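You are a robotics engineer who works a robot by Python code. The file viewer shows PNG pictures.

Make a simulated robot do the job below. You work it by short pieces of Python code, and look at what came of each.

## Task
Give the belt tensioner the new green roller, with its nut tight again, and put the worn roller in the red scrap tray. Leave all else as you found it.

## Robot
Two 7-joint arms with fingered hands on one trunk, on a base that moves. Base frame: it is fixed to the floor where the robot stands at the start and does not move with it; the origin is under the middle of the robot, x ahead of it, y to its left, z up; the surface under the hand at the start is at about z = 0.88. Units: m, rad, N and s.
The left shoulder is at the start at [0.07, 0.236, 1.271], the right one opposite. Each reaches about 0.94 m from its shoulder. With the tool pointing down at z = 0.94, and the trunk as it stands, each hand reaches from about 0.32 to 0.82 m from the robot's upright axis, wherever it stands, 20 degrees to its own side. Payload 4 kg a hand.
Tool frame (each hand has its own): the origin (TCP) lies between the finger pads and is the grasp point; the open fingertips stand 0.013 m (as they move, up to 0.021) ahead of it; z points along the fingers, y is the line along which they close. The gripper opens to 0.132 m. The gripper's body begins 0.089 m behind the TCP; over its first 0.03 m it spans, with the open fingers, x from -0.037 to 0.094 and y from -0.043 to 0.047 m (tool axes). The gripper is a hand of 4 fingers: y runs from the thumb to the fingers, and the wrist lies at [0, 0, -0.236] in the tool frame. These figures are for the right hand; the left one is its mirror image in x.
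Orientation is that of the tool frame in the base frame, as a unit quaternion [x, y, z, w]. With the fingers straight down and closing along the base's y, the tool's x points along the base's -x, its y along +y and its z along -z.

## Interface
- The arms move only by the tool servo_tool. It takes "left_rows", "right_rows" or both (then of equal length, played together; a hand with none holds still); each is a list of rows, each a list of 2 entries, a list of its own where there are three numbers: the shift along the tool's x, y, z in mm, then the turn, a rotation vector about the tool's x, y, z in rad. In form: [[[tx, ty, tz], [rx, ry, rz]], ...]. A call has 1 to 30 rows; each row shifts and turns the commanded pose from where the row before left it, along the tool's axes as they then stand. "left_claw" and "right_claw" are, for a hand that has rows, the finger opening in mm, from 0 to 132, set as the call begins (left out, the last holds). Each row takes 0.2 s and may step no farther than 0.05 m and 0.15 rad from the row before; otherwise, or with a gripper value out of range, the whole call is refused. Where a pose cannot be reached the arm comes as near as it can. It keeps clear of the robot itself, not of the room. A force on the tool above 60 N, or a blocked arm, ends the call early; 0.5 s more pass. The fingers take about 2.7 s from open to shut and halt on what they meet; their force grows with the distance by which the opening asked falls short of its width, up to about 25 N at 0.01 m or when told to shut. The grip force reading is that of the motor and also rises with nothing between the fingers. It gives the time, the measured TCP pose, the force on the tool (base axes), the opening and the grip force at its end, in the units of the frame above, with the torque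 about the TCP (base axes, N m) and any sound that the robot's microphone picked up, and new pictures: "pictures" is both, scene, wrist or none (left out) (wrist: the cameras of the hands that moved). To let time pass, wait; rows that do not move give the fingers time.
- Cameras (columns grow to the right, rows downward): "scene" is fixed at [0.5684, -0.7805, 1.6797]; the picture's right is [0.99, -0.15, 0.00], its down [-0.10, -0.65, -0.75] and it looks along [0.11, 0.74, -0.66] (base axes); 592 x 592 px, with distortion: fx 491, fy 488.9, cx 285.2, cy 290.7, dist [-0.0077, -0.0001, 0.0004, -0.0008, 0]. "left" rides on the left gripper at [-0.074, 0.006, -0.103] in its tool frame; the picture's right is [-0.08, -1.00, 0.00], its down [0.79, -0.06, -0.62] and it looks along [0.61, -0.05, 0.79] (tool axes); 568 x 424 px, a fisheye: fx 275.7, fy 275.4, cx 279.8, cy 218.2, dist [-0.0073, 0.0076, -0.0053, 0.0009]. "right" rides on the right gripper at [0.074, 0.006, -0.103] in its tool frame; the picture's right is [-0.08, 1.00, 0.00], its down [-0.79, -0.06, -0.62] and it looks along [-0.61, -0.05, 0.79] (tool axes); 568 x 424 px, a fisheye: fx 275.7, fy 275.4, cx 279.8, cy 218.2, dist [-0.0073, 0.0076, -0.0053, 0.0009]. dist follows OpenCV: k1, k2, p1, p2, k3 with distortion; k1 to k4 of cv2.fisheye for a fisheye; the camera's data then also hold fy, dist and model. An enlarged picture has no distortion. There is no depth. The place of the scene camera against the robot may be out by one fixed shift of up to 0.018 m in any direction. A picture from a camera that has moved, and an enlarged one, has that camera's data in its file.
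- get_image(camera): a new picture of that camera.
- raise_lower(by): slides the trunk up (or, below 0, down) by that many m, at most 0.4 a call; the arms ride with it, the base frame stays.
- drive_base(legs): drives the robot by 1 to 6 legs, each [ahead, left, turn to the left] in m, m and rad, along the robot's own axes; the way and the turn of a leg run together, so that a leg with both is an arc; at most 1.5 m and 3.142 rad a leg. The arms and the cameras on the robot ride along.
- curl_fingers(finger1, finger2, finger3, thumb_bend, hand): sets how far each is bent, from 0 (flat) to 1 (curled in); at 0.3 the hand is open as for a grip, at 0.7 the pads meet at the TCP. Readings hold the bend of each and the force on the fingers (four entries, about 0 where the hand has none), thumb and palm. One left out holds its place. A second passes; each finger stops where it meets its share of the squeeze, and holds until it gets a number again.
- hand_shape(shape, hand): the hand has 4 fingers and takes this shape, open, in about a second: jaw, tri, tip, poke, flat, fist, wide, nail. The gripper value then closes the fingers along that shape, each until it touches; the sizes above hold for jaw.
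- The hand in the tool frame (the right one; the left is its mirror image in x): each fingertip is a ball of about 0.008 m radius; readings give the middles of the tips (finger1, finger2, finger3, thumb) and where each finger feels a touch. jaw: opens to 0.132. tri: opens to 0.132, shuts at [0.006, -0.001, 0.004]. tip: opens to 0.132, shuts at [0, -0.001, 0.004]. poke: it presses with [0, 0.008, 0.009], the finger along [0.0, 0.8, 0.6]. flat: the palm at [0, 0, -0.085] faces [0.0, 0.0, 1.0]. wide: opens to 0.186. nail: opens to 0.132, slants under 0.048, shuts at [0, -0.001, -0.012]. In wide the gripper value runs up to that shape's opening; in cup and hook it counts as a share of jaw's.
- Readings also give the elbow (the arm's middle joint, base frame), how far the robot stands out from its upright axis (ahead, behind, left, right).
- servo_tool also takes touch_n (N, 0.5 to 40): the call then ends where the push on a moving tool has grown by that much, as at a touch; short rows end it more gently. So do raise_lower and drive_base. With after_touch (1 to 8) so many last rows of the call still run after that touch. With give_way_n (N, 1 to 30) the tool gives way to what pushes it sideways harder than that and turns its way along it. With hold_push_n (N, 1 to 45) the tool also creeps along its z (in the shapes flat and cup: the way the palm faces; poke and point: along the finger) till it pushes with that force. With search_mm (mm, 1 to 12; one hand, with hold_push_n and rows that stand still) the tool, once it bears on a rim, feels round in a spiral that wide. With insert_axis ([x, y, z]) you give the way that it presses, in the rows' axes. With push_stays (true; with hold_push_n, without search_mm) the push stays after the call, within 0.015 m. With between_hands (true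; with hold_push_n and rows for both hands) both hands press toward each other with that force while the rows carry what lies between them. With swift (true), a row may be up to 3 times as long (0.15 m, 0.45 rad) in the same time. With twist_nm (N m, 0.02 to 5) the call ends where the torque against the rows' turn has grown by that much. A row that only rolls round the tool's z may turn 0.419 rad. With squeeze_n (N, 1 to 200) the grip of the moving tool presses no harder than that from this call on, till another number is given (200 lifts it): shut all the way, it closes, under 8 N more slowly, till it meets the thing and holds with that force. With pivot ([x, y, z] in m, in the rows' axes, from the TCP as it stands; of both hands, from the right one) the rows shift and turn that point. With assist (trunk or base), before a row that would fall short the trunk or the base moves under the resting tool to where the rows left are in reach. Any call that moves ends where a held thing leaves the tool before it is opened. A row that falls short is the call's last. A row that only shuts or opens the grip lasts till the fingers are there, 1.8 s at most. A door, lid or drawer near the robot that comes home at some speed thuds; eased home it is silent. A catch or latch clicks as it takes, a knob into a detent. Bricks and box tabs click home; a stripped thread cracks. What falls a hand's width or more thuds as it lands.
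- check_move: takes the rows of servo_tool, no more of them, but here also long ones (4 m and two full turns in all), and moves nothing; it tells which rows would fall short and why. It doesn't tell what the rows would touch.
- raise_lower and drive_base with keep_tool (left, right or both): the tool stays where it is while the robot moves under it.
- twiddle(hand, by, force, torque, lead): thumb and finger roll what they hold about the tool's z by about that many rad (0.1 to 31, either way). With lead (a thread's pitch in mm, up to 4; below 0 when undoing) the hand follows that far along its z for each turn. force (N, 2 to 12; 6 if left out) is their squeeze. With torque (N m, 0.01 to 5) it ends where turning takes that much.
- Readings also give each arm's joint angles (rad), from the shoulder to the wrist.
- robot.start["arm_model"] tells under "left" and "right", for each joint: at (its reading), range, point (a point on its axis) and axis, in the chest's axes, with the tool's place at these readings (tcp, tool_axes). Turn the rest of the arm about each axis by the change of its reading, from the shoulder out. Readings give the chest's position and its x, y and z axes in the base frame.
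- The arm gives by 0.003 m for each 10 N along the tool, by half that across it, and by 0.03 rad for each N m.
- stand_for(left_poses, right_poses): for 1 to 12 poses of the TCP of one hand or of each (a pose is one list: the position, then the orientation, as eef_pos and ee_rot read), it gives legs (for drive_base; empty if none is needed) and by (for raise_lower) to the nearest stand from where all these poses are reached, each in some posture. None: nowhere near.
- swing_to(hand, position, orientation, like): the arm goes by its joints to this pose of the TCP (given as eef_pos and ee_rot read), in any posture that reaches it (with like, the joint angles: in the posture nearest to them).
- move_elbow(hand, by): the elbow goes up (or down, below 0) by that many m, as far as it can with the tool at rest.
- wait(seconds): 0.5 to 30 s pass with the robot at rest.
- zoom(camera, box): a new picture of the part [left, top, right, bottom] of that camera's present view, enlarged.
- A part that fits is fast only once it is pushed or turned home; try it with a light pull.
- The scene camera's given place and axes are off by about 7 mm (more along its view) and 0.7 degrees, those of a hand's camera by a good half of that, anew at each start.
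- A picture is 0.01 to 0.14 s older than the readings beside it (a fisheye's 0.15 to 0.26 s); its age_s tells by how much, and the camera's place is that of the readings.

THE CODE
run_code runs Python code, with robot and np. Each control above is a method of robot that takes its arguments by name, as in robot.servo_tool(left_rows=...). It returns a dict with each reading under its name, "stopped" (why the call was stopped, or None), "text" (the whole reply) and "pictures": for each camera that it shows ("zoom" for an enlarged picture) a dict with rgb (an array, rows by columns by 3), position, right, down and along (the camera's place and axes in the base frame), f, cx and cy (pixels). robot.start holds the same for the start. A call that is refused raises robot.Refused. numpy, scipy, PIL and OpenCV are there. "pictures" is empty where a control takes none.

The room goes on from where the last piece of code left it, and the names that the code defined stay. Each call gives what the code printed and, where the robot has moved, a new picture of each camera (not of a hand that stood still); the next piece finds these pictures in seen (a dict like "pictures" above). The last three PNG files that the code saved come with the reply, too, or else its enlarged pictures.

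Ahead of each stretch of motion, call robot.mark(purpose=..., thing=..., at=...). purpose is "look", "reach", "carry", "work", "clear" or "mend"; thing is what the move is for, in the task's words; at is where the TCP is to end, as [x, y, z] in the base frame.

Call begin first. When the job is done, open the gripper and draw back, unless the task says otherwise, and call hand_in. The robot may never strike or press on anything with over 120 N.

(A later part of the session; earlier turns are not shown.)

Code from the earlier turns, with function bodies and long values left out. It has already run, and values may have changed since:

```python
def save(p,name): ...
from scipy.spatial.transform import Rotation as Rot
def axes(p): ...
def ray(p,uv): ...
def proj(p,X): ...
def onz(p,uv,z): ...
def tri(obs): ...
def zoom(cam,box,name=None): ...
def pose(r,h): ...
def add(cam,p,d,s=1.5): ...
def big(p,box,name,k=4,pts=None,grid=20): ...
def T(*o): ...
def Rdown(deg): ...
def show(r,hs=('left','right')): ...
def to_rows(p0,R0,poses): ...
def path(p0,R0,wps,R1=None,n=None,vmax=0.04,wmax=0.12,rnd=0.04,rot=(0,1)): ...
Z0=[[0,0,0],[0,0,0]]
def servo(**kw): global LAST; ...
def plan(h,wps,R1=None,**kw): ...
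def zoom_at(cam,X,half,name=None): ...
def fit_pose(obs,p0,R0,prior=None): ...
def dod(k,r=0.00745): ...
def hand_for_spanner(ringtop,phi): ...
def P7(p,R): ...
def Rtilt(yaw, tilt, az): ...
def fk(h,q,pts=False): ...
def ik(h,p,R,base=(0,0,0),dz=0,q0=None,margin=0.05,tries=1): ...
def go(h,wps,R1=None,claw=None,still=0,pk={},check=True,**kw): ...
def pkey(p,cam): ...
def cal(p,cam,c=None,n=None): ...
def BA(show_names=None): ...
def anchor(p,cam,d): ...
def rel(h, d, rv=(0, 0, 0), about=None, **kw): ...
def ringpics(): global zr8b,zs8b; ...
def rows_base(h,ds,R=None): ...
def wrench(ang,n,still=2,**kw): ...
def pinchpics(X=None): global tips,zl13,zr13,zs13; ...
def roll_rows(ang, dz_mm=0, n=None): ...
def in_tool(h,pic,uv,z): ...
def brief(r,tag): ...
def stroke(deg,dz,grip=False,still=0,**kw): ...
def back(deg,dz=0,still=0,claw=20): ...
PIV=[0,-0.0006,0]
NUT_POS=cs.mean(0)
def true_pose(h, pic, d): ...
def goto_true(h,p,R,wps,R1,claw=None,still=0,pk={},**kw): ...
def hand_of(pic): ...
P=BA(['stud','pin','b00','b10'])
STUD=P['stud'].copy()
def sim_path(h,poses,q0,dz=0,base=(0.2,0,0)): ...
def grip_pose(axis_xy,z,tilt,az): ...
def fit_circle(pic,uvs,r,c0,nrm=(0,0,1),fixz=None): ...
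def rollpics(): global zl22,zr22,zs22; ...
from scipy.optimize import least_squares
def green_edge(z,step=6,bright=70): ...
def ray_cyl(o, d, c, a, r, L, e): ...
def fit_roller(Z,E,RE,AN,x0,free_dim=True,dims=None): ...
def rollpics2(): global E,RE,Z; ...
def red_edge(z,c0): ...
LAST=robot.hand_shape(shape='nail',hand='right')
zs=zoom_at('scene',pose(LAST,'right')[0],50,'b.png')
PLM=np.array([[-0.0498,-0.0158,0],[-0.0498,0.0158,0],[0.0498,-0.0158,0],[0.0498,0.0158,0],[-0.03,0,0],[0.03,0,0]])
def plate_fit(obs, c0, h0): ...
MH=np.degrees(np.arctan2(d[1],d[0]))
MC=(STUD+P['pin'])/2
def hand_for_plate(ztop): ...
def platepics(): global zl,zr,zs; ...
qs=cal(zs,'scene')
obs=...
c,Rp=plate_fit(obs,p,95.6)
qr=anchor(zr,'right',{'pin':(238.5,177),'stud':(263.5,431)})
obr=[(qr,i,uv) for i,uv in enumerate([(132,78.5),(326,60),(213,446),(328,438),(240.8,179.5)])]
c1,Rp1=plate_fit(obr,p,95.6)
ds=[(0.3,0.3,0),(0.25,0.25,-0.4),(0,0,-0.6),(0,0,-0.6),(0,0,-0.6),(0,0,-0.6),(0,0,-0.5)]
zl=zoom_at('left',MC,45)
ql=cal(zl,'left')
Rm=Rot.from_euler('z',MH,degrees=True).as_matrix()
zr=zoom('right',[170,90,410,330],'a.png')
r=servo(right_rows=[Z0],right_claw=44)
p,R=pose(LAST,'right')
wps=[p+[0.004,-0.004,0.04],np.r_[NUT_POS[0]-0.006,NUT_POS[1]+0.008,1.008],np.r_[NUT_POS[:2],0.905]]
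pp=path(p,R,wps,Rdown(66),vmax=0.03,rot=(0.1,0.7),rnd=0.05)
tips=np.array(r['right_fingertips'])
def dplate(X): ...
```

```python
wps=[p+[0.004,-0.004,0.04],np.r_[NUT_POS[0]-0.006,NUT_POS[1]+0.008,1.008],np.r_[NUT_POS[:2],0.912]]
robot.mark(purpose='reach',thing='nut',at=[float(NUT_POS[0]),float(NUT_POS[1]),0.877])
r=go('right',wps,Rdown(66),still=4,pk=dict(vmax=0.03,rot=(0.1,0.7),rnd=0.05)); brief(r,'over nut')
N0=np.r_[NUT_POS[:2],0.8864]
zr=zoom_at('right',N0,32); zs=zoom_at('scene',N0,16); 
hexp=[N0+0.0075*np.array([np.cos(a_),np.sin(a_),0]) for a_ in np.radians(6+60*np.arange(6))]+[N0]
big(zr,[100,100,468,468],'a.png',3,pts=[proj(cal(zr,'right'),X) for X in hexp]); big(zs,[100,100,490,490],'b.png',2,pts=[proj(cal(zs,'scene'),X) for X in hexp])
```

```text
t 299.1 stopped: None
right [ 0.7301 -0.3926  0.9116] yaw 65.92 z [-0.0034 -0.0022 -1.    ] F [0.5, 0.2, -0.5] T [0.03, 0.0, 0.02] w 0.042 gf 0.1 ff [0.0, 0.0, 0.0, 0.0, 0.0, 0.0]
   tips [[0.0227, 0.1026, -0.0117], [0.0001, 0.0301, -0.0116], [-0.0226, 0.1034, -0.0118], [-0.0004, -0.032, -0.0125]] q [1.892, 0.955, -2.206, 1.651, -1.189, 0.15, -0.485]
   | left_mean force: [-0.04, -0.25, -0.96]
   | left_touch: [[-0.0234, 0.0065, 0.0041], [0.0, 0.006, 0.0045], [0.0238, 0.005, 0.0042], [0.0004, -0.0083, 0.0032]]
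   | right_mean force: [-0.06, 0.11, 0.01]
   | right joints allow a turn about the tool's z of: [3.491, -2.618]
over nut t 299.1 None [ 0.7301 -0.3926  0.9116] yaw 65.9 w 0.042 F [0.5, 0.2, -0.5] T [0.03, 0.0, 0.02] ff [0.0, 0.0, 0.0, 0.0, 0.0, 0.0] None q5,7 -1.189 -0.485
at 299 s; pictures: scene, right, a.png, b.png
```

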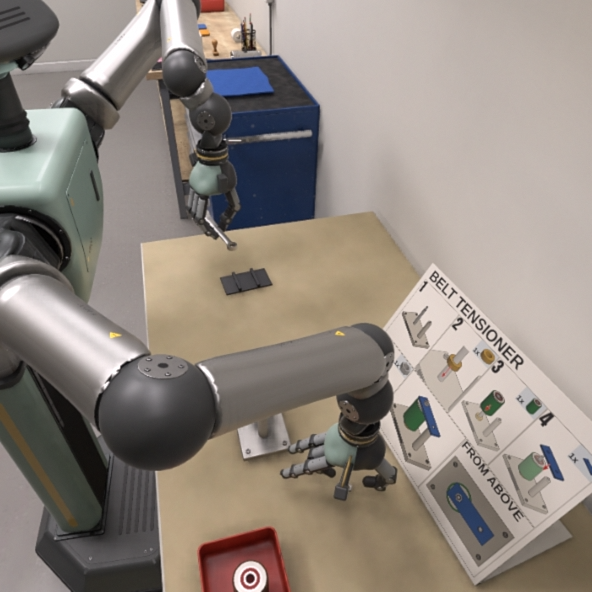

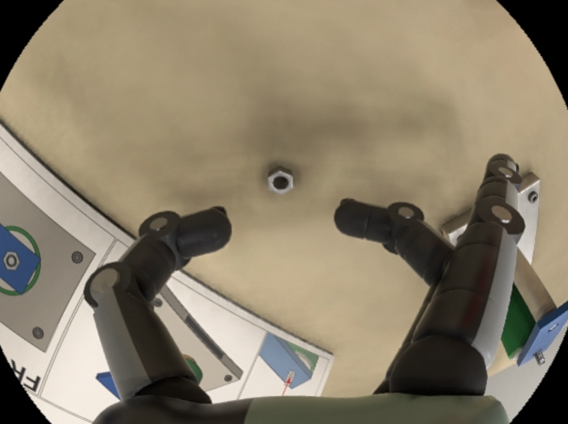

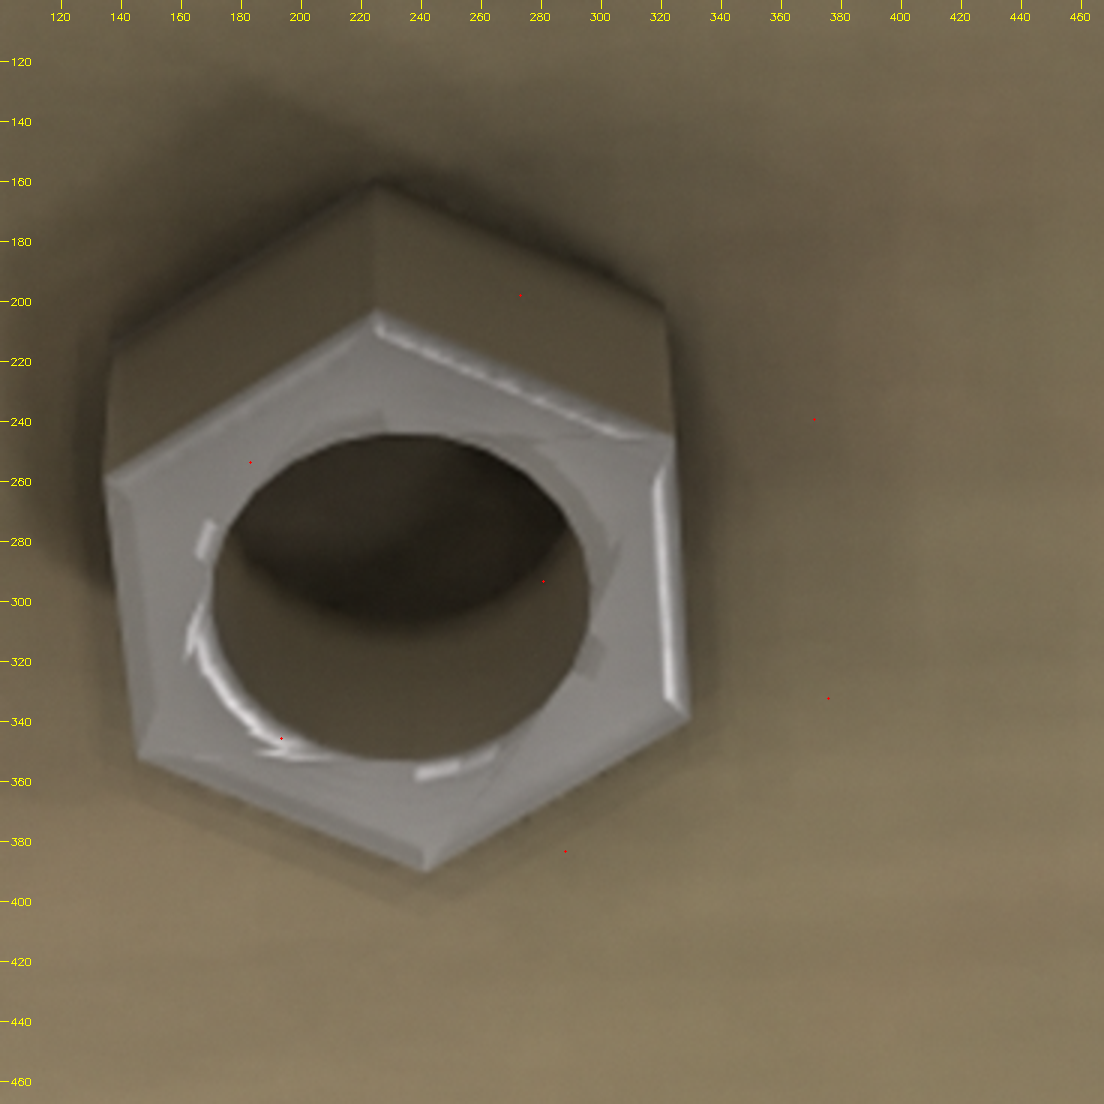

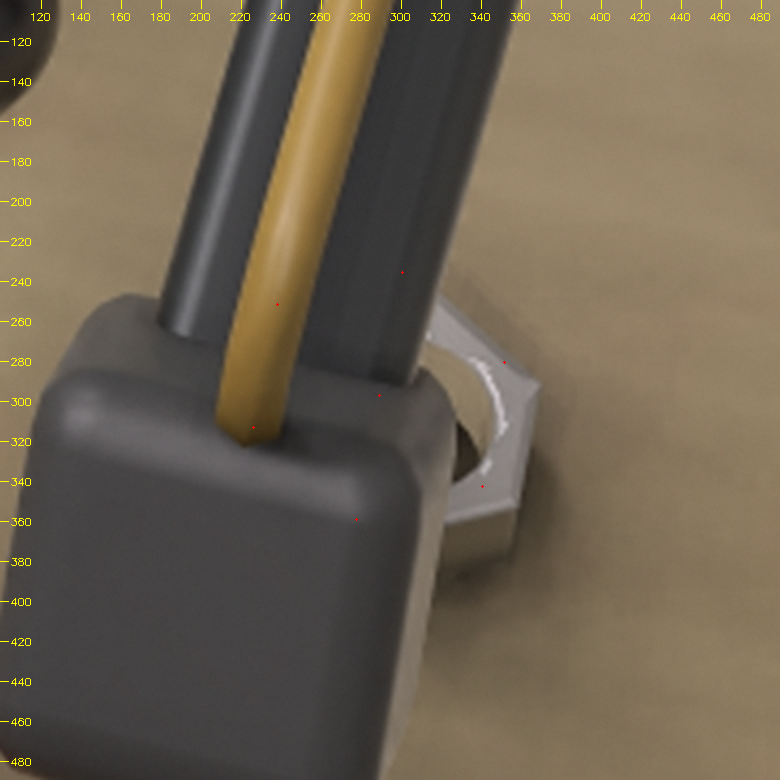

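```python
q=cal(zr,'right'); p,R=pose(LAST,'right')
C=np.array([onz(q,uv,0.8864) for uv in [(225.5,203),(325,245),(330,339),(242,390),(145.5,351.5),(134.5,258.5)]]); c=C.mean(0)
ang=np.degrees(np.arctan2(*(C-c)[:,1::-1].T))%60; print(c,np.linalg.norm(C-c,axis=1),ang,R.T@(c-p))
NUT_POS=c.copy(); Rt=Rdown(60+ang.mean())
pt=np.r_[c[:2],0.881]-Rt@np.array([0,-0.001,0])
r=go('right',[np.r_[pt[:2],0.893],pt],Rt,claw=23,pk=dict(n=7,rnd=0.01),touch_n=3); brief(r,'down')
r=servo(right_rows=[Z0]*6,hold_push_n=3); brief(r,'press'); print(r['right_fingertips'])
zr=zoom('right',[225,160,345,270]); p,R=pose(LAST,'right')
big(zr,[40,100,540,480],'a.png',2,pts=[proj(cal(zr,'right'),p+R@np.array(t_)) for t_ in r['right_fingertips']]+[proj(cal(zr,'right'),c)])
```

```text
[ 0.7333 -0.3914  0.8864] [0.0076 0.0076 0.0076 0.0076 0.0076 0.0076] [5.4686 5.631  5.6083 5.7333 5.4573 5.6661] [-0.0025 -0.0025  0.0252]
t 301.1 stopped: None
right [ 0.732  -0.3909  0.8812] yaw 65.60 z [ 0.0011 -0.0017 -1.    ] F [0.2, 0.0, -0.5] T [0.0, 0.04, -0.01] w 0.0233 gf 0.1 ff [0.0, 0.0, 0.1, 0.1, 0.0, 0.0]
   tips [[0.0226, 0.0991, -0.0095], [-0.0003, 0.0195, -0.0105], [-0.0239, 0.1019, -0.0119], [-0.0003, -0.0202, -0.0126]] q [1.819, 0.937, -2.208, 1.621, -1.127, 0.119, -0.482]
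   | left_touch: [[-0.0221, 0.0057, 0.0036], [-0.0001, 0.006, 0.0052], [0.0231, 0.0052, 0.0048], [0.0005, -0.0081, 0.0032]]
   | right joints allow a turn about the tool's z of: [3.491, -2.618]
down t 301.1 None [ 0.732  -0.3909  0.8812] yaw 65.6 w 0.0233 F [0.2, 0.0, -0.5] T [0.0, 0.04, -0.01] ff [0.0, 0.0, 0.1, 0.1, 0.0, 0.0] None q5,7 -1.127 -0.482 
press t 302.4 None [ 0.732  -0.3907  0.8775] yaw 65.6 w 0.0234 F [0.0, 0.5, 2.4] T [0.05, 0.06, -0.02] ff [0.0, 0.8, 0.6, 0.0, 0.8, 0.0] [None, [0.0004, 0.0181, -0.0031], [-0.0226, 0.1015, -0.0037], [-0.0005, -0.0213, -0.0034]] q5,7 -1.119 -0.485 
[[0.0224, 0.1038, -0.0124], [-0.0003, 0.0195, -0.0105], [-0.0239, 0.1019, -0.0119], [-0.0003, -0.0202, -0.0126]]
at 302 s; pictures: scene, right, a.png
```

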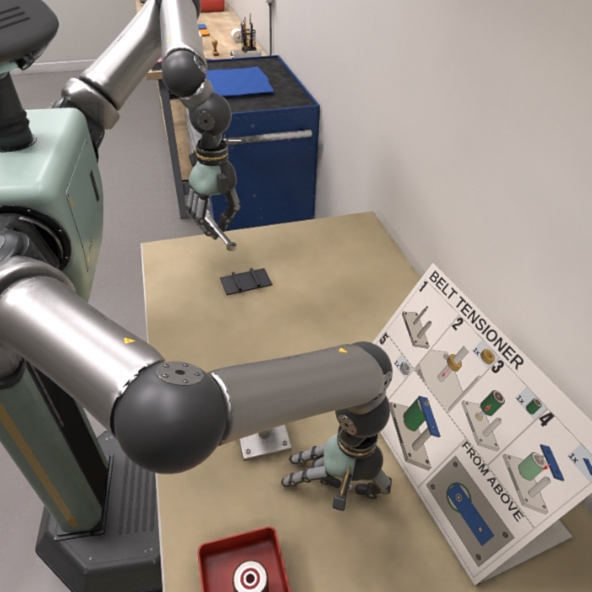

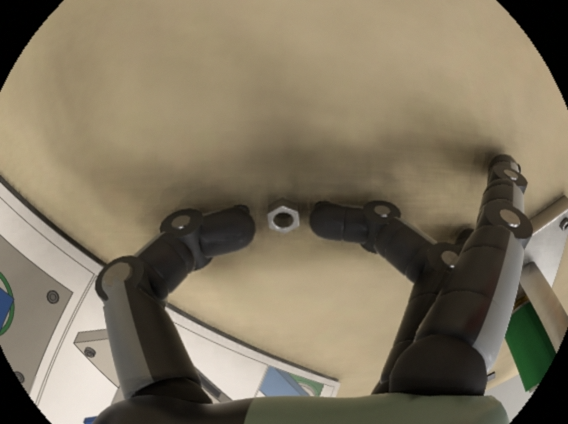

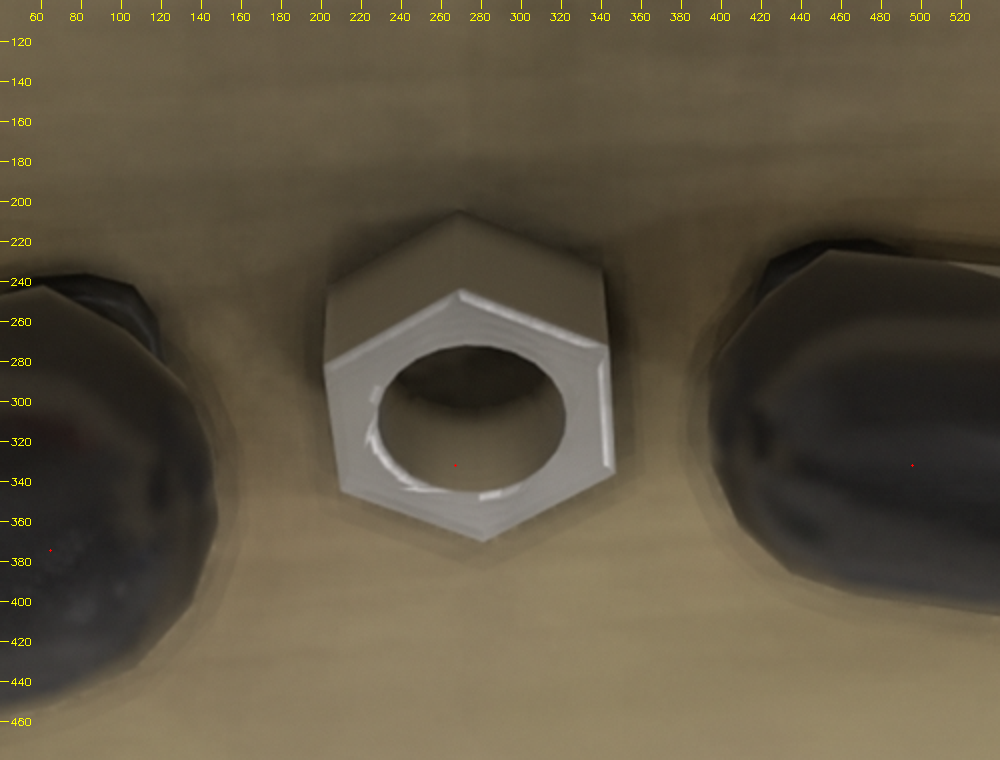

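```python
q=cal(zr,'right'); p,R=pose(LAST,'right')
def nut_fit(q,uvs,c0,a0,free=True,r=0.00757):
    def mk(x):
        Rn=Rot.from_rotvec([x[4],x[5],0]).as_matrix()@Rot.from_euler('z',x[3]).as_matrix(); return x[:3],Rn
    def pts(x):
        c,Rn=mk(x); return [c+Rn@(r*np.array([np.cos(k*np.pi/3),np.sin(k*np.pi/3),0])) for k in range(6)]
    def res(x):
        U=np.array([proj(q,X) for X in pts(x)]); out=[]
        for uv in uvs: k=np.argmin(np.linalg.norm(U-uv,axis=1)); out+=list(U[k]-uv)
        return np.r_[out,x[4:]/(0.1 if free else 0.0005)]
    s=least_squares(res,np.r_[c0,np.radians(a0),0,0],x_scale=[.001]*3+[.01]*3); c,Rn=mk(s.x)
    print('nut top',c,'corner angle %.1f'%(np.degrees(s.x[3])%60),'tilt',np.degrees(s.x[4:]).round(1),np.round(s.fun,1)); return c,Rn
c,Rn=nut_fit(q,[(270,244),(344,272),(347,335.5),(281.5,370),(210,345),(202,281.5)],onz(q,(275.5,308),0.8864),5.6,free=False); print(R.T@(c-p))
print(in_tool('right',zr,(275.5,308),0.8864))
for uv in [(148,350),(394.5,305)]:
    o,d=ray(q,uv); X=o+d*((p-o)@R[:,2]-0.0118)/(d@R[:,2]); print(R.T@(X-p))
```

```text
nut top [ 0.7319 -0.3922  0.8847] corner angle 5.6 tilt [-0. -0.] [-0.4 -0.3  0.1  0.5  0.3  0.3 -0.1 -0.2  0.4 -0.6 -0.3  0.3 -0.  -0. ]
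[ 0.0014 -0.0005 -0.0072]
[ 0.0029 -0.0005 -0.0089]
[ 0.0013 -0.0123 -0.0118]
[ 0.0047  0.0102 -0.0118]
at 302 s; pictures: none, as the robot has not moved
```

```python
r=servo(right_rows=[[[1.2,0,0],[0,0,0]],Z0,Z0,Z0],right_claw=0,squeeze_n=5,hold_push_n=3); brief(r,'shut'); print(r['right_fingertips'])
if 0.006<r['right_grip_width']<0.015 and min(r['right_finger forces'][1],r['right_finger forces'][4])>1.5:
    robot.mark(purpose='carry',thing='nut',at=[float(STUD[0]),float(STUD[1]),0.981])
    r=servo(right_rows=rows_base('right',[(0,0,4),(0,0,8),(0,0,8),(0,0,8)])+[Z0]*3); brief(r,'lift'); print(r['right_fingertips'],r['right_mean force'])
zr=zoom('right',[225,160,345,270]); p,R=pose(LAST,'right')
big(zr,[40,100,540,480],'a.png',2)
```

```text
shut t 303.8 None [ 0.7322 -0.3909  0.8777] yaw 65.5 w 0.01 F [-1.2, 0.7, 4.4] T [0.19, 0.34, -0.04] ff [0.8, 2.3, 3.5, 0.0, 2.4, 0.0] [[0.0229, 0.1001, -0.0034], [-0.0006, 0.0057, -0.0101], [-0.0229, 0.0987, -0.0035], [-0.0007, -0.0078, -0.0103]] q5,7 -1.121 -0.487 
[[0.0224, 0.1006, -0.0103], [-0.0002, 0.0109, -0.0126], [-0.0232, 0.0983, -0.0087], [-0.0003, -0.0159, -0.0126]]
lift t 305.4 None [ 0.7311 -0.3911  0.9043] yaw 65.5 w 0.0071 F [0.4, -0.5, 0.7] T [0.01, -0.03, 0.01] ff [0.0, 3.4, 0.0, 0.0, 3.9, 0.1] [None, [-0.0005, 0.005, -0.005], None, [-0.0006, -0.0078, -0.0036]] q5,7 -1.18 -0.483 
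[[0.0241, 0.0913, -0.0032], [0.0001, 0.0107, -0.0117], [-0.0232, 0.0921, -0.0023], [0.0001, -0.0148, -0.0112]] [0.07, -0.04, -0.04]
at 305 s; pictures: scene, right, a.png
```

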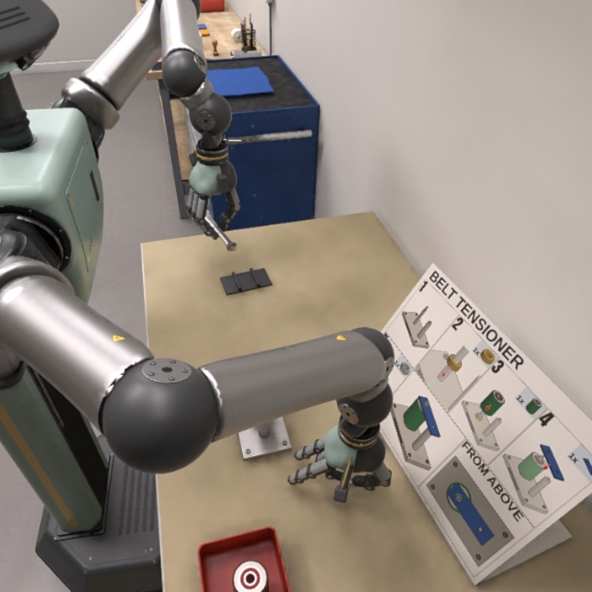

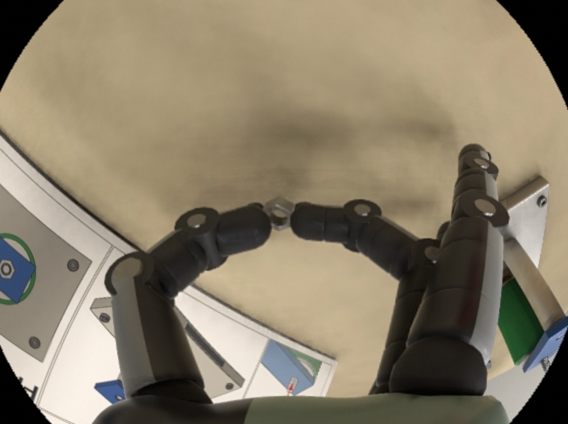

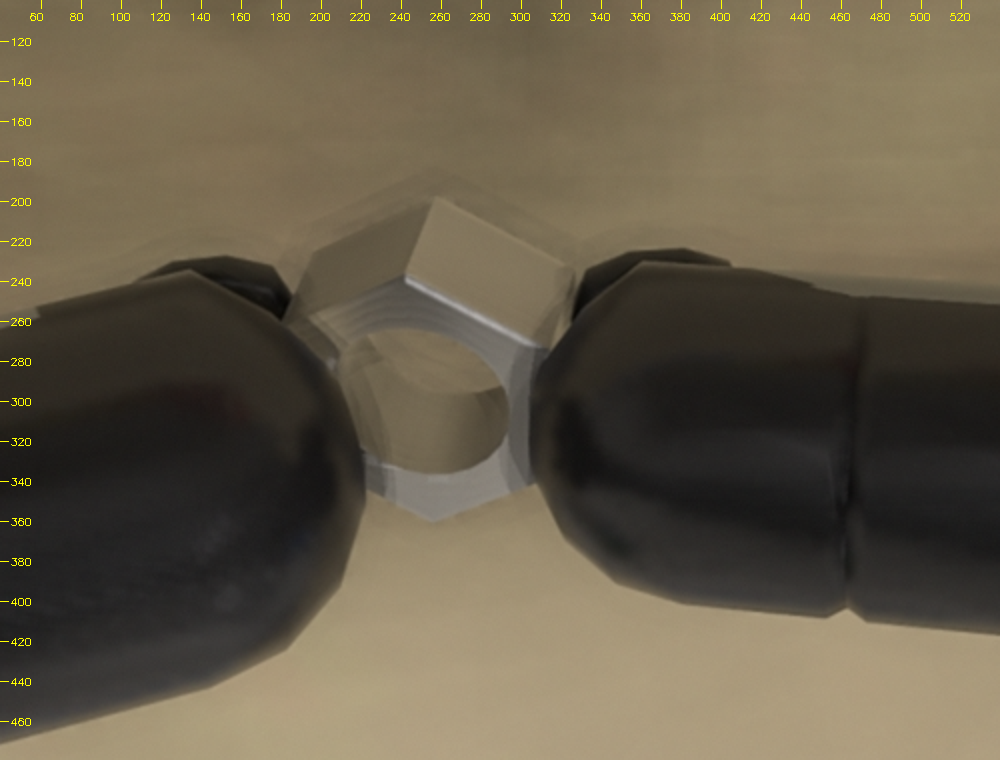

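```python
zr=zoom('right',[250,185,310,245]); big(zr,[80,60,500,500],'a.png',2)
zs=zoom_at('scene',p,16,'b.png'); zl=zoom_at('left',p,16,'c.png')
```

```text
at 305 s; pictures: a.png, b.png, c.png
```

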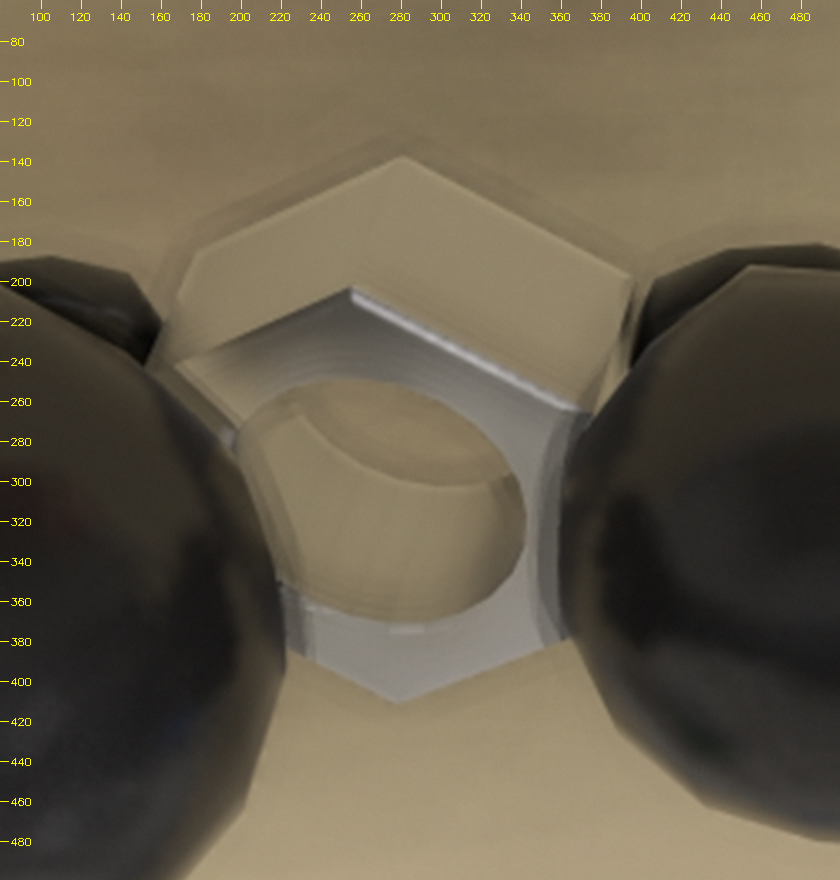

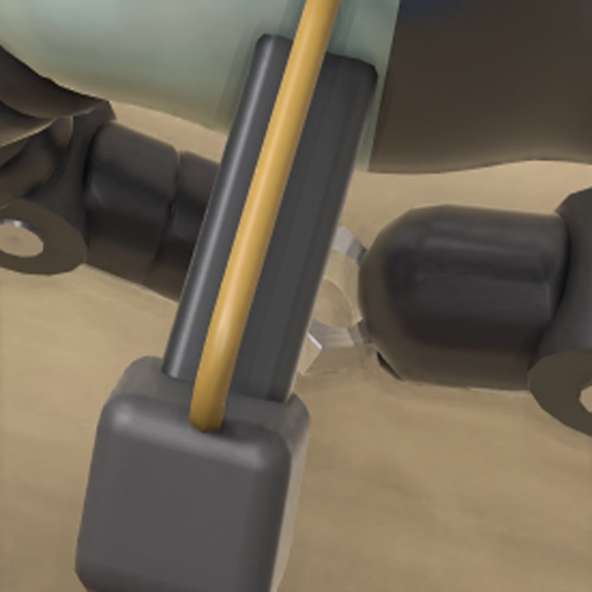

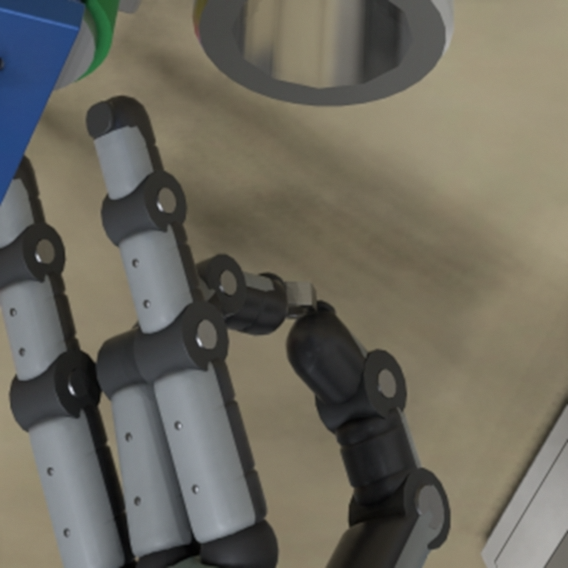

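```python
def hexpt(k,top,r=0.00757,h=0.0065): return np.array([r*np.cos(k*np.pi/3),r*np.sin(k*np.pi/3),0 if top else -h])
def nut_in_tool(z,obs,x0=(0,-0.001,-0.007,0,0,0)):
    # model frame: x as tool x, z up (= -tool z), y = -tool y; k=0 is the corner toward the camera
    p,R=pose(LAST,'right'); q=cal(z,'right',n=np.zeros(6)); F=np.diag([1.,-1,-1])
    def mk(x): return x[:3],Rot.from_rotvec(x[3:]).as_matrix()@F
    def res(x):
        c,Rn=mk(x); return np.concatenate([proj(q,p+R@(c+Rn@hexpt(k,t_)))-uv for k,t_,uv in obs])
    s=least_squares(res,x0,x_scale=[.001]*3+[.01]*3); c,Rn=mk(s.x)
    print('top centre in tool',c,'rotvec deg',np.degrees(s.x[3:]).round(1),'res',np.round(s.fun,1)); return c,Rn
nt_c,nt_R=nut_in_tool(zr,[(0,1,(254.5,203)),(0,0,(281,137.5)),(1,0,(179,184)),(5,0,(397,198.5)),(5,1,(376,267)),(3,1,(279,411))])
p,R=pose(LAST,'right'); q=cal(zr,'right',n=np.zeros(6))
big(zr,[80,60,500,500],'a.png',2,pts=[proj(q,p+R@(nt_c+nt_R@hexpt(k,t_))) for k in range(6) for t_ in (0,1)])
print([ (nt_c+nt_R@((hexpt(k,t_)+hexpt(k+1,t_))/2)).round(4) for k in (1,4) for t_ in (1,0)])
```

```text
top centre in tool [ 0.001  -0.0029 -0.0056] rotvec deg [-13.1   0.1  -0.3] res [-0.   0.5  0.2 -0.2 -0.1  0.4  0.5 -0.2 -0.3 -0.4 -0.4 -0.1]
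[array([ 0.001 , -0.0093, -0.0041]), array([ 0.001 , -0.0078,  0.0022]), array([ 0.001 ,  0.0035, -0.0071]), array([ 0.001 ,  0.0049, -0.0008])]
at 305 s; pictures: a.png
```

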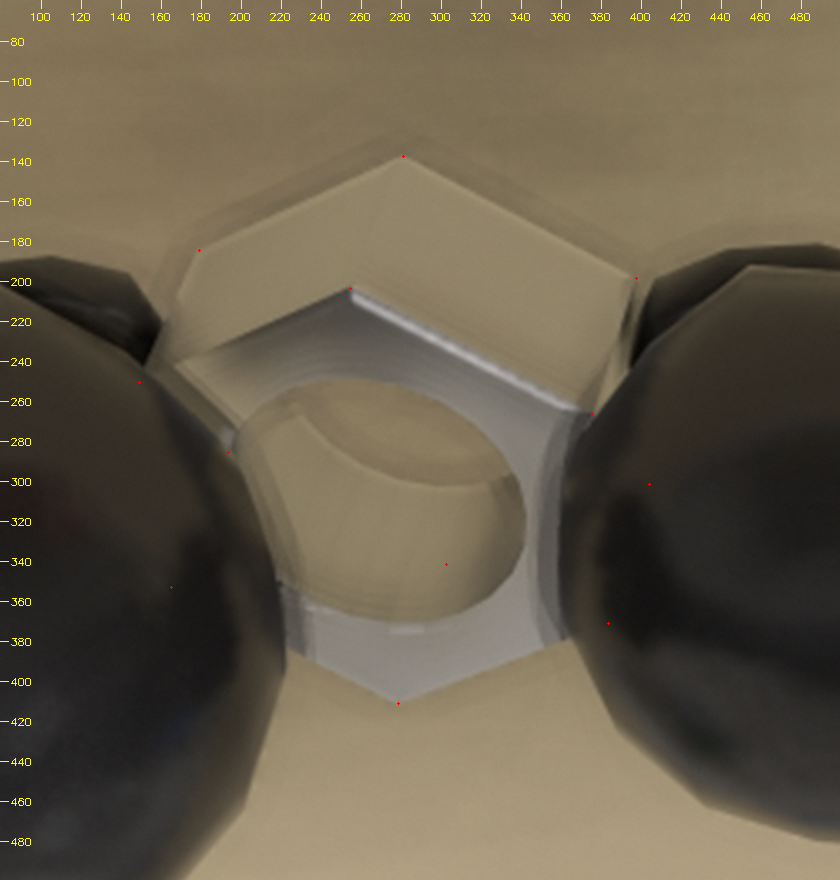

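```python
z0=zr
LAST=robot.wait(seconds=1.5); brief(LAST,'wait'); print(LAST['right_fingertips'])
zr=zoom('right',[250,185,310,245]); p,R=pose(LAST,'right'); q=cal(zr,'right',n=np.zeros(6))
big(zr,[80,60,500,500],'a.png',2,pts=[(254.5,203),(281,137.5),(179,184),(397,198.5),(376,267),(279,411)])
```

```text
wait t 306.9 None [ 0.7311 -0.3911  0.9042] yaw 65.5 w 0.0071 F [-0.4, -0.6, -1.0] T [0.0, -0.04, -0.03] ff [0.0, 3.4, 0.0, 0.0, 3.9, 0.0] [None, [-0.0005, 0.0054, -0.0055], None, [-0.0005, -0.0079, -0.0036]] q5,7 -1.18 -0.483 
[[0.0241, 0.0913, -0.0032], [0.0001, 0.0107, -0.0117], [-0.0232, 0.0921, -0.0023], [0.0001, -0.0148, -0.0112]]
at 307 s; pictures: scene, a.png
```

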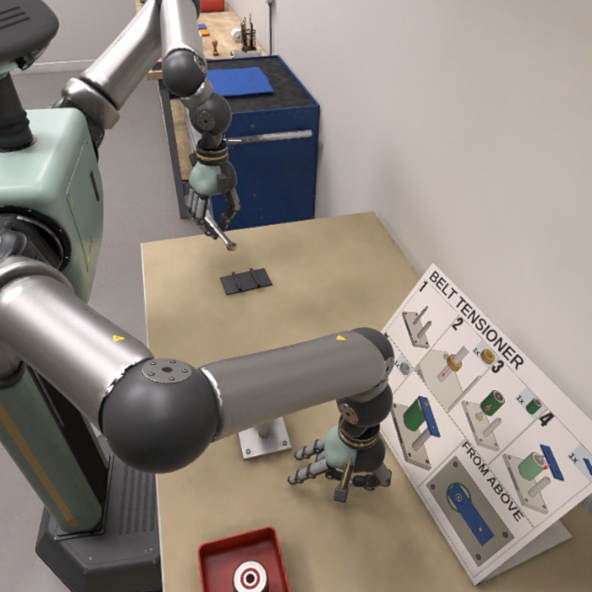

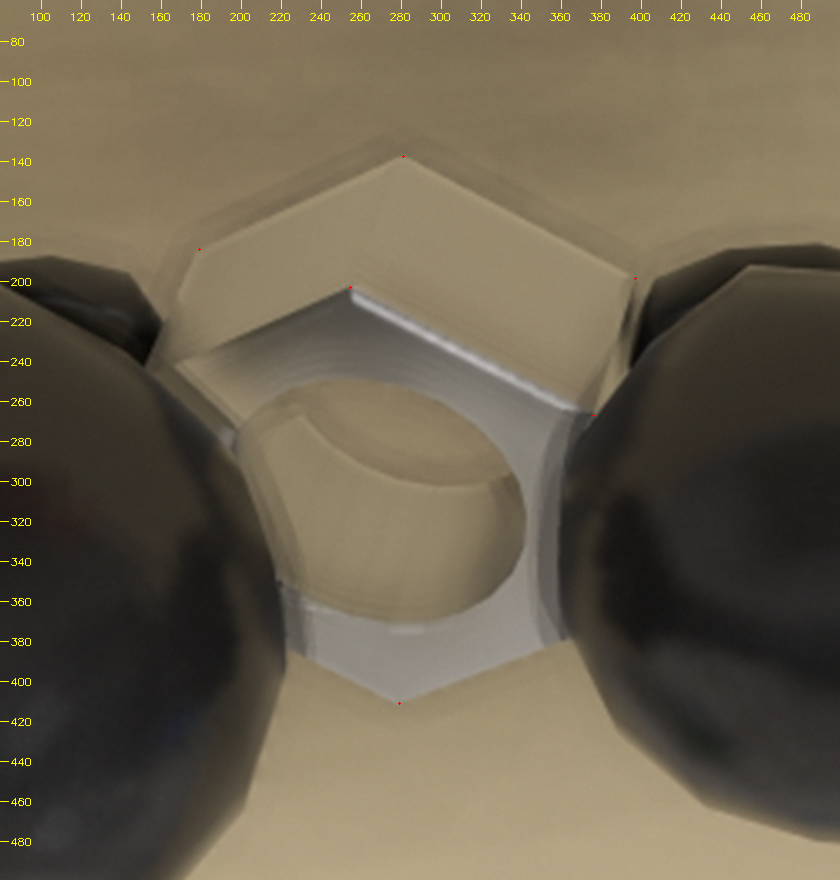

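```python
def hand_for_nut(top,yaw):
    Rt=Rot.from_euler('z',yaw+180,degrees=True).as_matrix()@nt_R.T; return np.array(top)-Rt@nt_c,Rt
pt,Rt=hand_for_nut(np.r_[STUD[:2],0.9889+0.0065+0.004],122); print(pt,Rt[:,2])
p,R=pose(LAST,'right')
wps=[np.r_[p[0]-0.004,p[1]+0.006,1.04],np.r_[pt[0]+0.008,pt[1]-0.008,1.036],pt]
pk=dict(vmax=0.026,rnd=0.05,rot=(0.25,0.92),wmax=0.12)
tips=np.array([[0.023,0.078,0.004],[-0.023,0.078,0.004],[0.023,0.092,-0.003],[-0.023,0.092,-0.003],[0,-0.002,-0.005]])
pp=path(p,R,wps,Rt,**pk); dm=[]
for q_,Rq in pp: 
    X=q_+tips@Rq.T; dm.append([dplate(x) for x in X]); print(np.round(q_,3),np.round(dm[-1],3))
if np.array(dm)[:,:4].min()>0.012:
    r=go('right',wps,Rt,still=4,pk=pk); brief(r,'hover')
    def nutpics():
        global zr,zs,zl
        p,R=pose(LAST,'right'); c=p+R@nt_c; X=[c+R@nt_R@hexpt(k,t_) for k in range(6) for t_ in (0,1)]+[STUD]
        zr=zoom('right',[235,150,325,240]); zs=zoom_at('scene',STUD,17); zl=zoom_at('left',STUD,17)
        for z,cam,n in ((zr,'right','a'),(zs,'scene','b'),(zl,'left','c')):
            big(z,[60,40,520,540],n+'.png',2,pts=[proj(cal(z,cam),x) for x in X])
    nutpics()
```

```text
[ 0.5924 -0.2115  0.9933] [ 0.1918  0.121  -0.974 ]
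[ 0.731 -0.391  0.911] [0.102 0.079 0.092 0.066 0.155]
[ 0.73  -0.39   0.928] [0.098 0.076 0.086 0.061 0.149]
[ 0.73  -0.389  0.952] [0.088 0.064 0.078 0.049 0.144]
[ 0.729 -0.388  0.976] [0.084 0.059 0.075 0.046 0.142]
[ 0.728 -0.386  1.001] [0.086 0.06  0.079 0.05  0.143]
[ 0.722 -0.379  1.023] [0.091 0.062 0.088 0.058 0.14 ]
[ 0.71  -0.363  1.036] [0.088 0.058 0.088 0.059 0.128]
[ 0.695 -0.344  1.039] [0.078 0.05  0.079 0.054 0.109]
[ 0.681 -0.324  1.039] [0.066 0.043 0.069 0.049 0.091]
[ 0.666 -0.305  1.038] [0.055 0.04  0.061 0.047 0.076]
[ 0.651 -0.286  1.038] [0.046 0.04  0.055 0.05  0.066]
[ 0.636 -0.266  1.037] [0.041 0.043 0.052 0.056 0.061]
[ 0.621 -0.247  1.036] [0.04  0.049 0.052 0.062 0.057]
[ 0.607 -0.228  1.029] [0.038 0.052 0.051 0.066 0.038]
[ 0.596 -0.216  1.012] [0.034 0.053 0.048 0.068 0.017]
[ 0.593 -0.212  0.998] [0.034 0.055 0.048 0.068 0.002]
[ 0.592 -0.212  0.993] [ 0.035  0.055  0.049  0.069 -0.002]
t 311.1 stopped: None
right [ 0.5926 -0.2111  0.9929] yaw 121.59 z [ 0.1925  0.1245 -0.9734] F [0.1, -0.1, -0.6] T [0.02, -0.01, -0.01] w 0.007 gf 4.6 ff [0.0, 3.4, 0.0, 0.0, 3.8, 0.0]
   tips [[0.0241, 0.0913, -0.0032], [0.0001, 0.0107, -0.0117], [-0.0232, 0.0921, -0.0023], [0.0001, -0.0148, -0.0112]] q [2.117, 1.002, -2.101, 2.505, -1.159, -0.059, -0.675]
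   | left_mean force: [-0.23, -0.17, -0.56]
   | left_touch: [[-0.0231, 0.0056, 0.0038], [-0.0004, 0.0072, 0.0052], [0.0231, 0.0054, 0.0051], [-0.0006, -0.0078, 0.0038]]
   | right_mean force: [0.35, -0.2, -0.14]
   | right_touch: [-, [-0.0008, 0.0045, -0.004], -, [0.0008, -0.0082, -0.0033]]
   | right joints allow a turn about the tool's z of: [3.665, -2.269]
hover t 311.1 None [ 0.5926 -0.2111  0.9929] yaw 121.6 w 0.007 F [0.1, -0.1, -0.6] T [0.02, -0.01, -0.01] ff [0.0, 3.4, 0.0, 0.0, 3.8, 0.0] [None, [-0.0008, 0.0045, -0.004], None, [0.0008, -0.0082, -0.0033]] q5,7 -1.159 -0.675
at 311 s; pictures: scene, right, a.png, b.png, c.png
```

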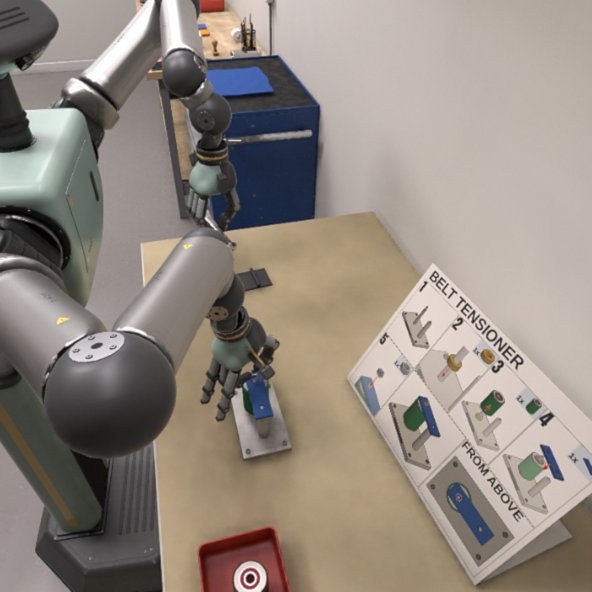

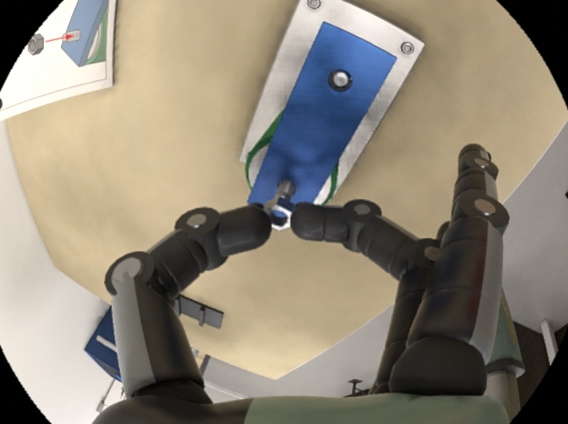

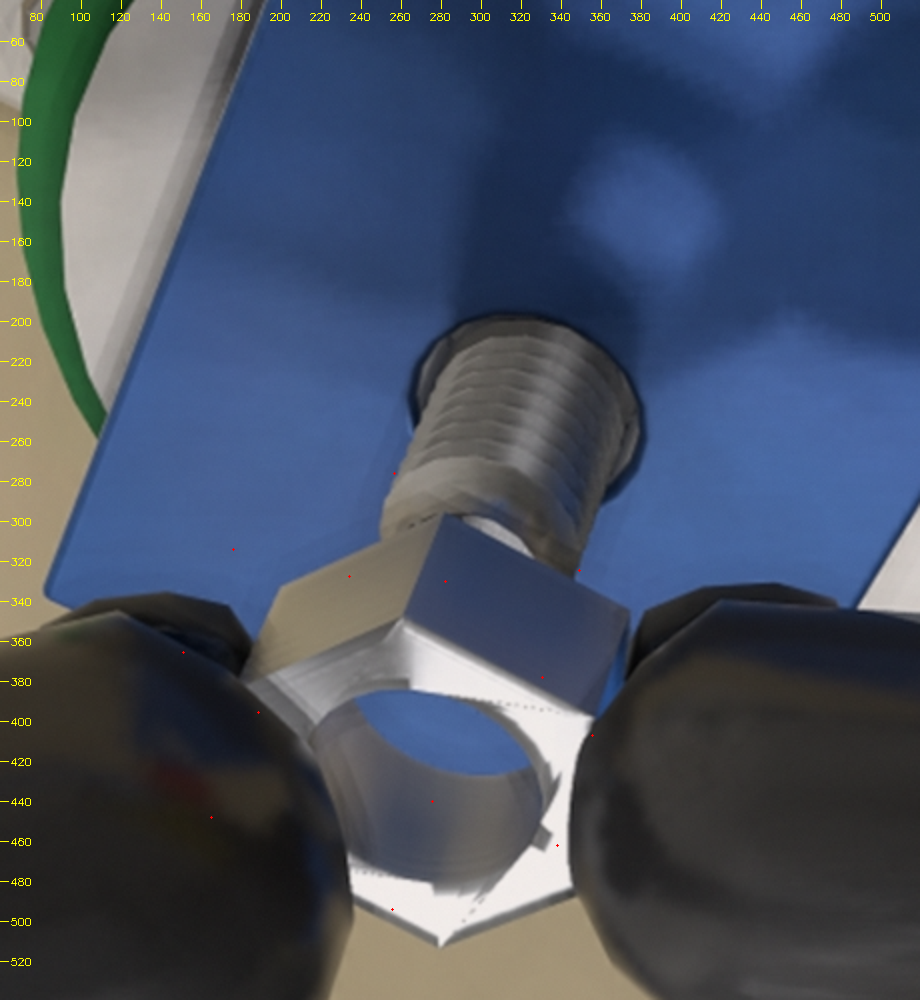

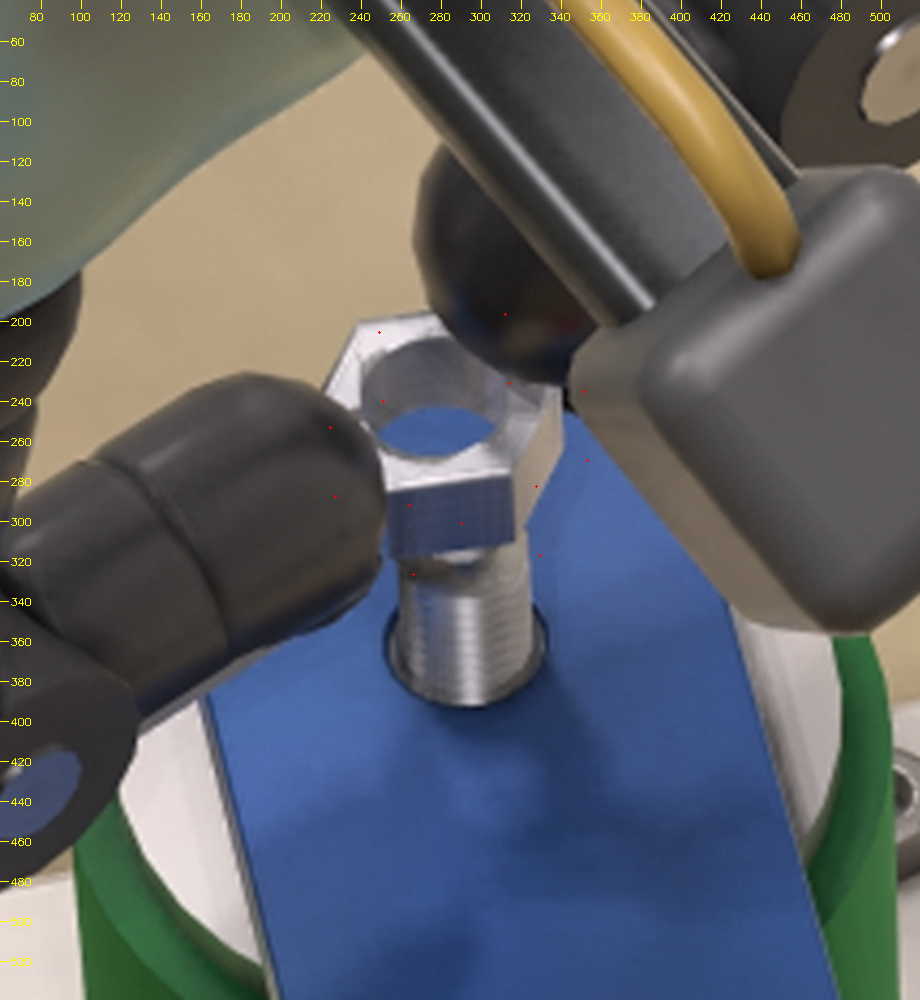

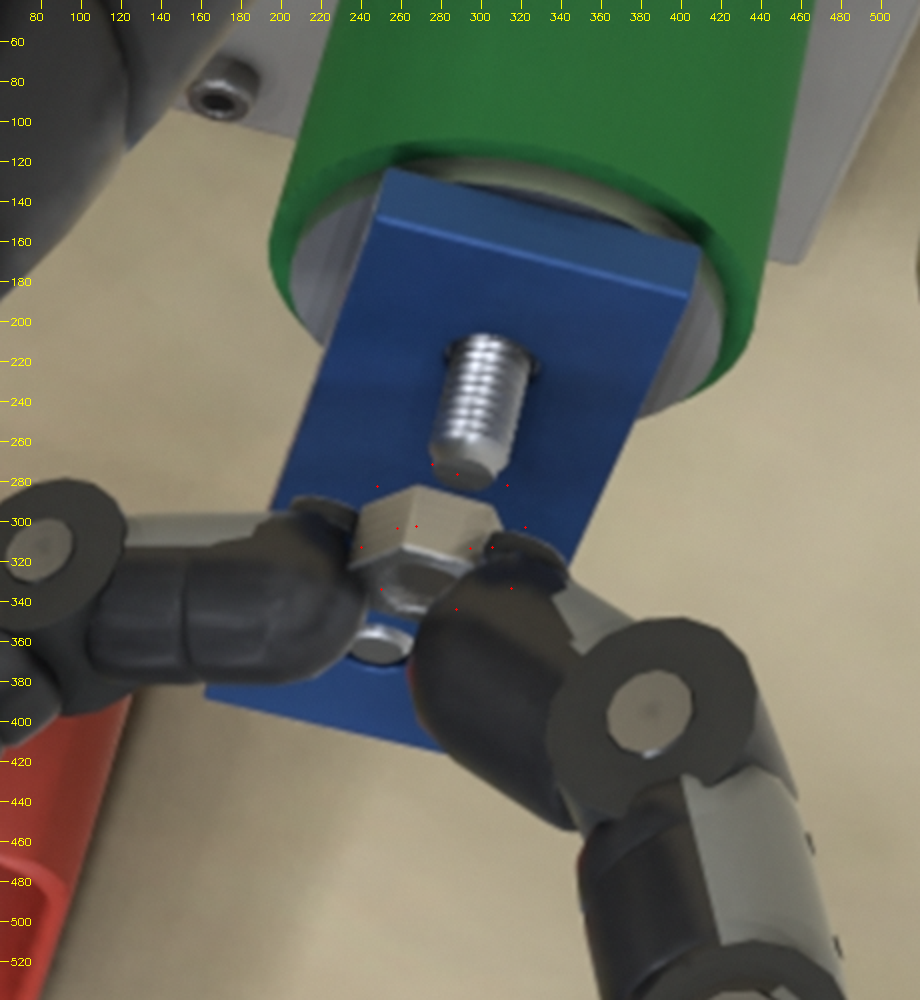

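```python
P['hole']=np.r_[STUD[:2],0.977]
qr=anchor(zr,'right',{'hole':(323,247)}); qs=anchor(zs,'scene',{'hole':(293.5,361.5)}); ql=anchor(zl,'left',{'stud':(293,275),'hole':(304.5,219.5)})
p,R=pose(LAST,'right')
def nut_world(obs,c0,R0):
    def mk(x): return c0+x[:3],Rot.from_rotvec(x[3:]).as_matrix()@R0
    def res(x):
        c,Rn=mk(x); return np.r_[np.concatenate([(proj(q,c+Rn@hexpt(k,t_))-uv)*np.linalg.norm(c-q['position'])/q['f']*1e4 for q,k,t_,uv in obs]),x[3:]/0.2]
    s=least_squares(res,np.zeros(6),x_scale=[.001]*3+[.01]*3); c,Rn=mk(s.x)
    print('bottom centre - stud top (mm)',((c-Rn[:,2]*0.0065-STUD)*1e3).round(2),'axis',Rn[:,2],'corner %.1f'%np.degrees(np.arctan2(Rn[1,0],Rn[0,0])),'res 0.1mm',np.round(s.fun[:-3],1)); return c,Rn
o_r=[(qr,0,1,(262,348.5)),(qr,0,0,(282,296.5)),(qr,1,0,(200,333)),(qr,5,0,(374,344)),(qr,5,1,(357,398)),(qr,3,1,(280,513))]
c,Rn=nut_world(o_r,p+R@nt_c,R@nt_R)
for q_,n in ((qs,'s'),(ql,'l')): print(n,{(k,t_):proj(q_,c+Rn@hexpt(k,t_)).round(0).tolist() for k in range(6) for t_ in (1,0)})
o_s=[(qs,0,1,(314.5,277)),(qs,0,0,(317,311)),(qs,5,1,(252,285)),(qs,5,0,(255,319.5)),(qs,3,1,(238.5,200))]
o_l=[(ql,3,0,(268.5,282)),(ql,3,1,(261,313))]
c,Rn=nut_world(o_r+o_s+o_l,c,Rn)
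c2,Rn2=nut_world(o_s+o_l,c,Rn)
```

```text
anchor [-0.0005 -0.0001  0.      0.0001 -0.0006 -0.0001] [-0.1 -0. ]
anchor [ 0.      0.     -0.     -0.0002  0.     -0.    ] [0. 0.]
anchor [-0.0003  0.0002 -0.0001 -0.0008 -0.001   0.0004] [-0.8 -1.1  0.6  1.2]
bottom centre - stud top (mm) [-1.54  1.    3.96] axis [-0.0109 -0.0086  0.9999] corner -58.6 res 0.1mm [-0.3 -0.  -0.1 -0.4  0.3  0.4 -0.1  0.1  0.4  0.1 -0.2 -0.2]
s {(0, 1): [311.0, 278.0], (0, 0): [314.0, 312.0], (1, 1): [336.0, 230.0], (1, 0): [338.0, 264.0], (2, 1): [297.0, 191.0], (2, 0): [299.0, 226.0], (3, 1): [234.0, 200.0], (3, 0): [236.0, 235.0], (4, 1): [209.0, 248.0], (4, 0): [212.0, 282.0], (5, 1): [248.0, 287.0], (5, 0): [250.0, 321.0]}
l {(0, 1): [283.0, 339.0], (0, 0): [291.0, 308.0], (1, 1): [311.0, 329.0], (1, 0): [319.0, 298.0], (2, 1): [302.0, 308.0], (2, 0): [310.0, 277.0], (3, 1): [264.0, 297.0], (3, 0): [272.0, 266.0], (4, 1): [236.0, 307.0], (4, 0): [245.0, 277.0], (5, 1): [246.0, 328.0], (5, 0): [254.0, 298.0]}
bottom centre - stud top (mm) [-1.18 -0.89  6.3 ] axis [-0.0069  0.0039  1.    ] corner -58.7 res 0.1mm [-1.5  0.3 -0.3 -1.4 -1.3 -0.7  1.2  0.2  0.8  1.7 -1.1  2.1  1.3 -0.2  1.   1.  -0.5  1.  -1.1  1.5 -0.8 -0.6  0.2 -0.  -0.7 -0.5]
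bottom centre - stud top (mm) [-1.17 -0.92  6.36] axis [-0.0061  0.0099  0.9999] corner -58.9 res 0.1mm [ 1.2 -0.8  0.9  0.7 -0.7  0.1 -1.2  1.  -0.5 -1.   0.5  0.3 -0.3 -0.3]
at 311 s; pictures: none, as the robot has not moved
```

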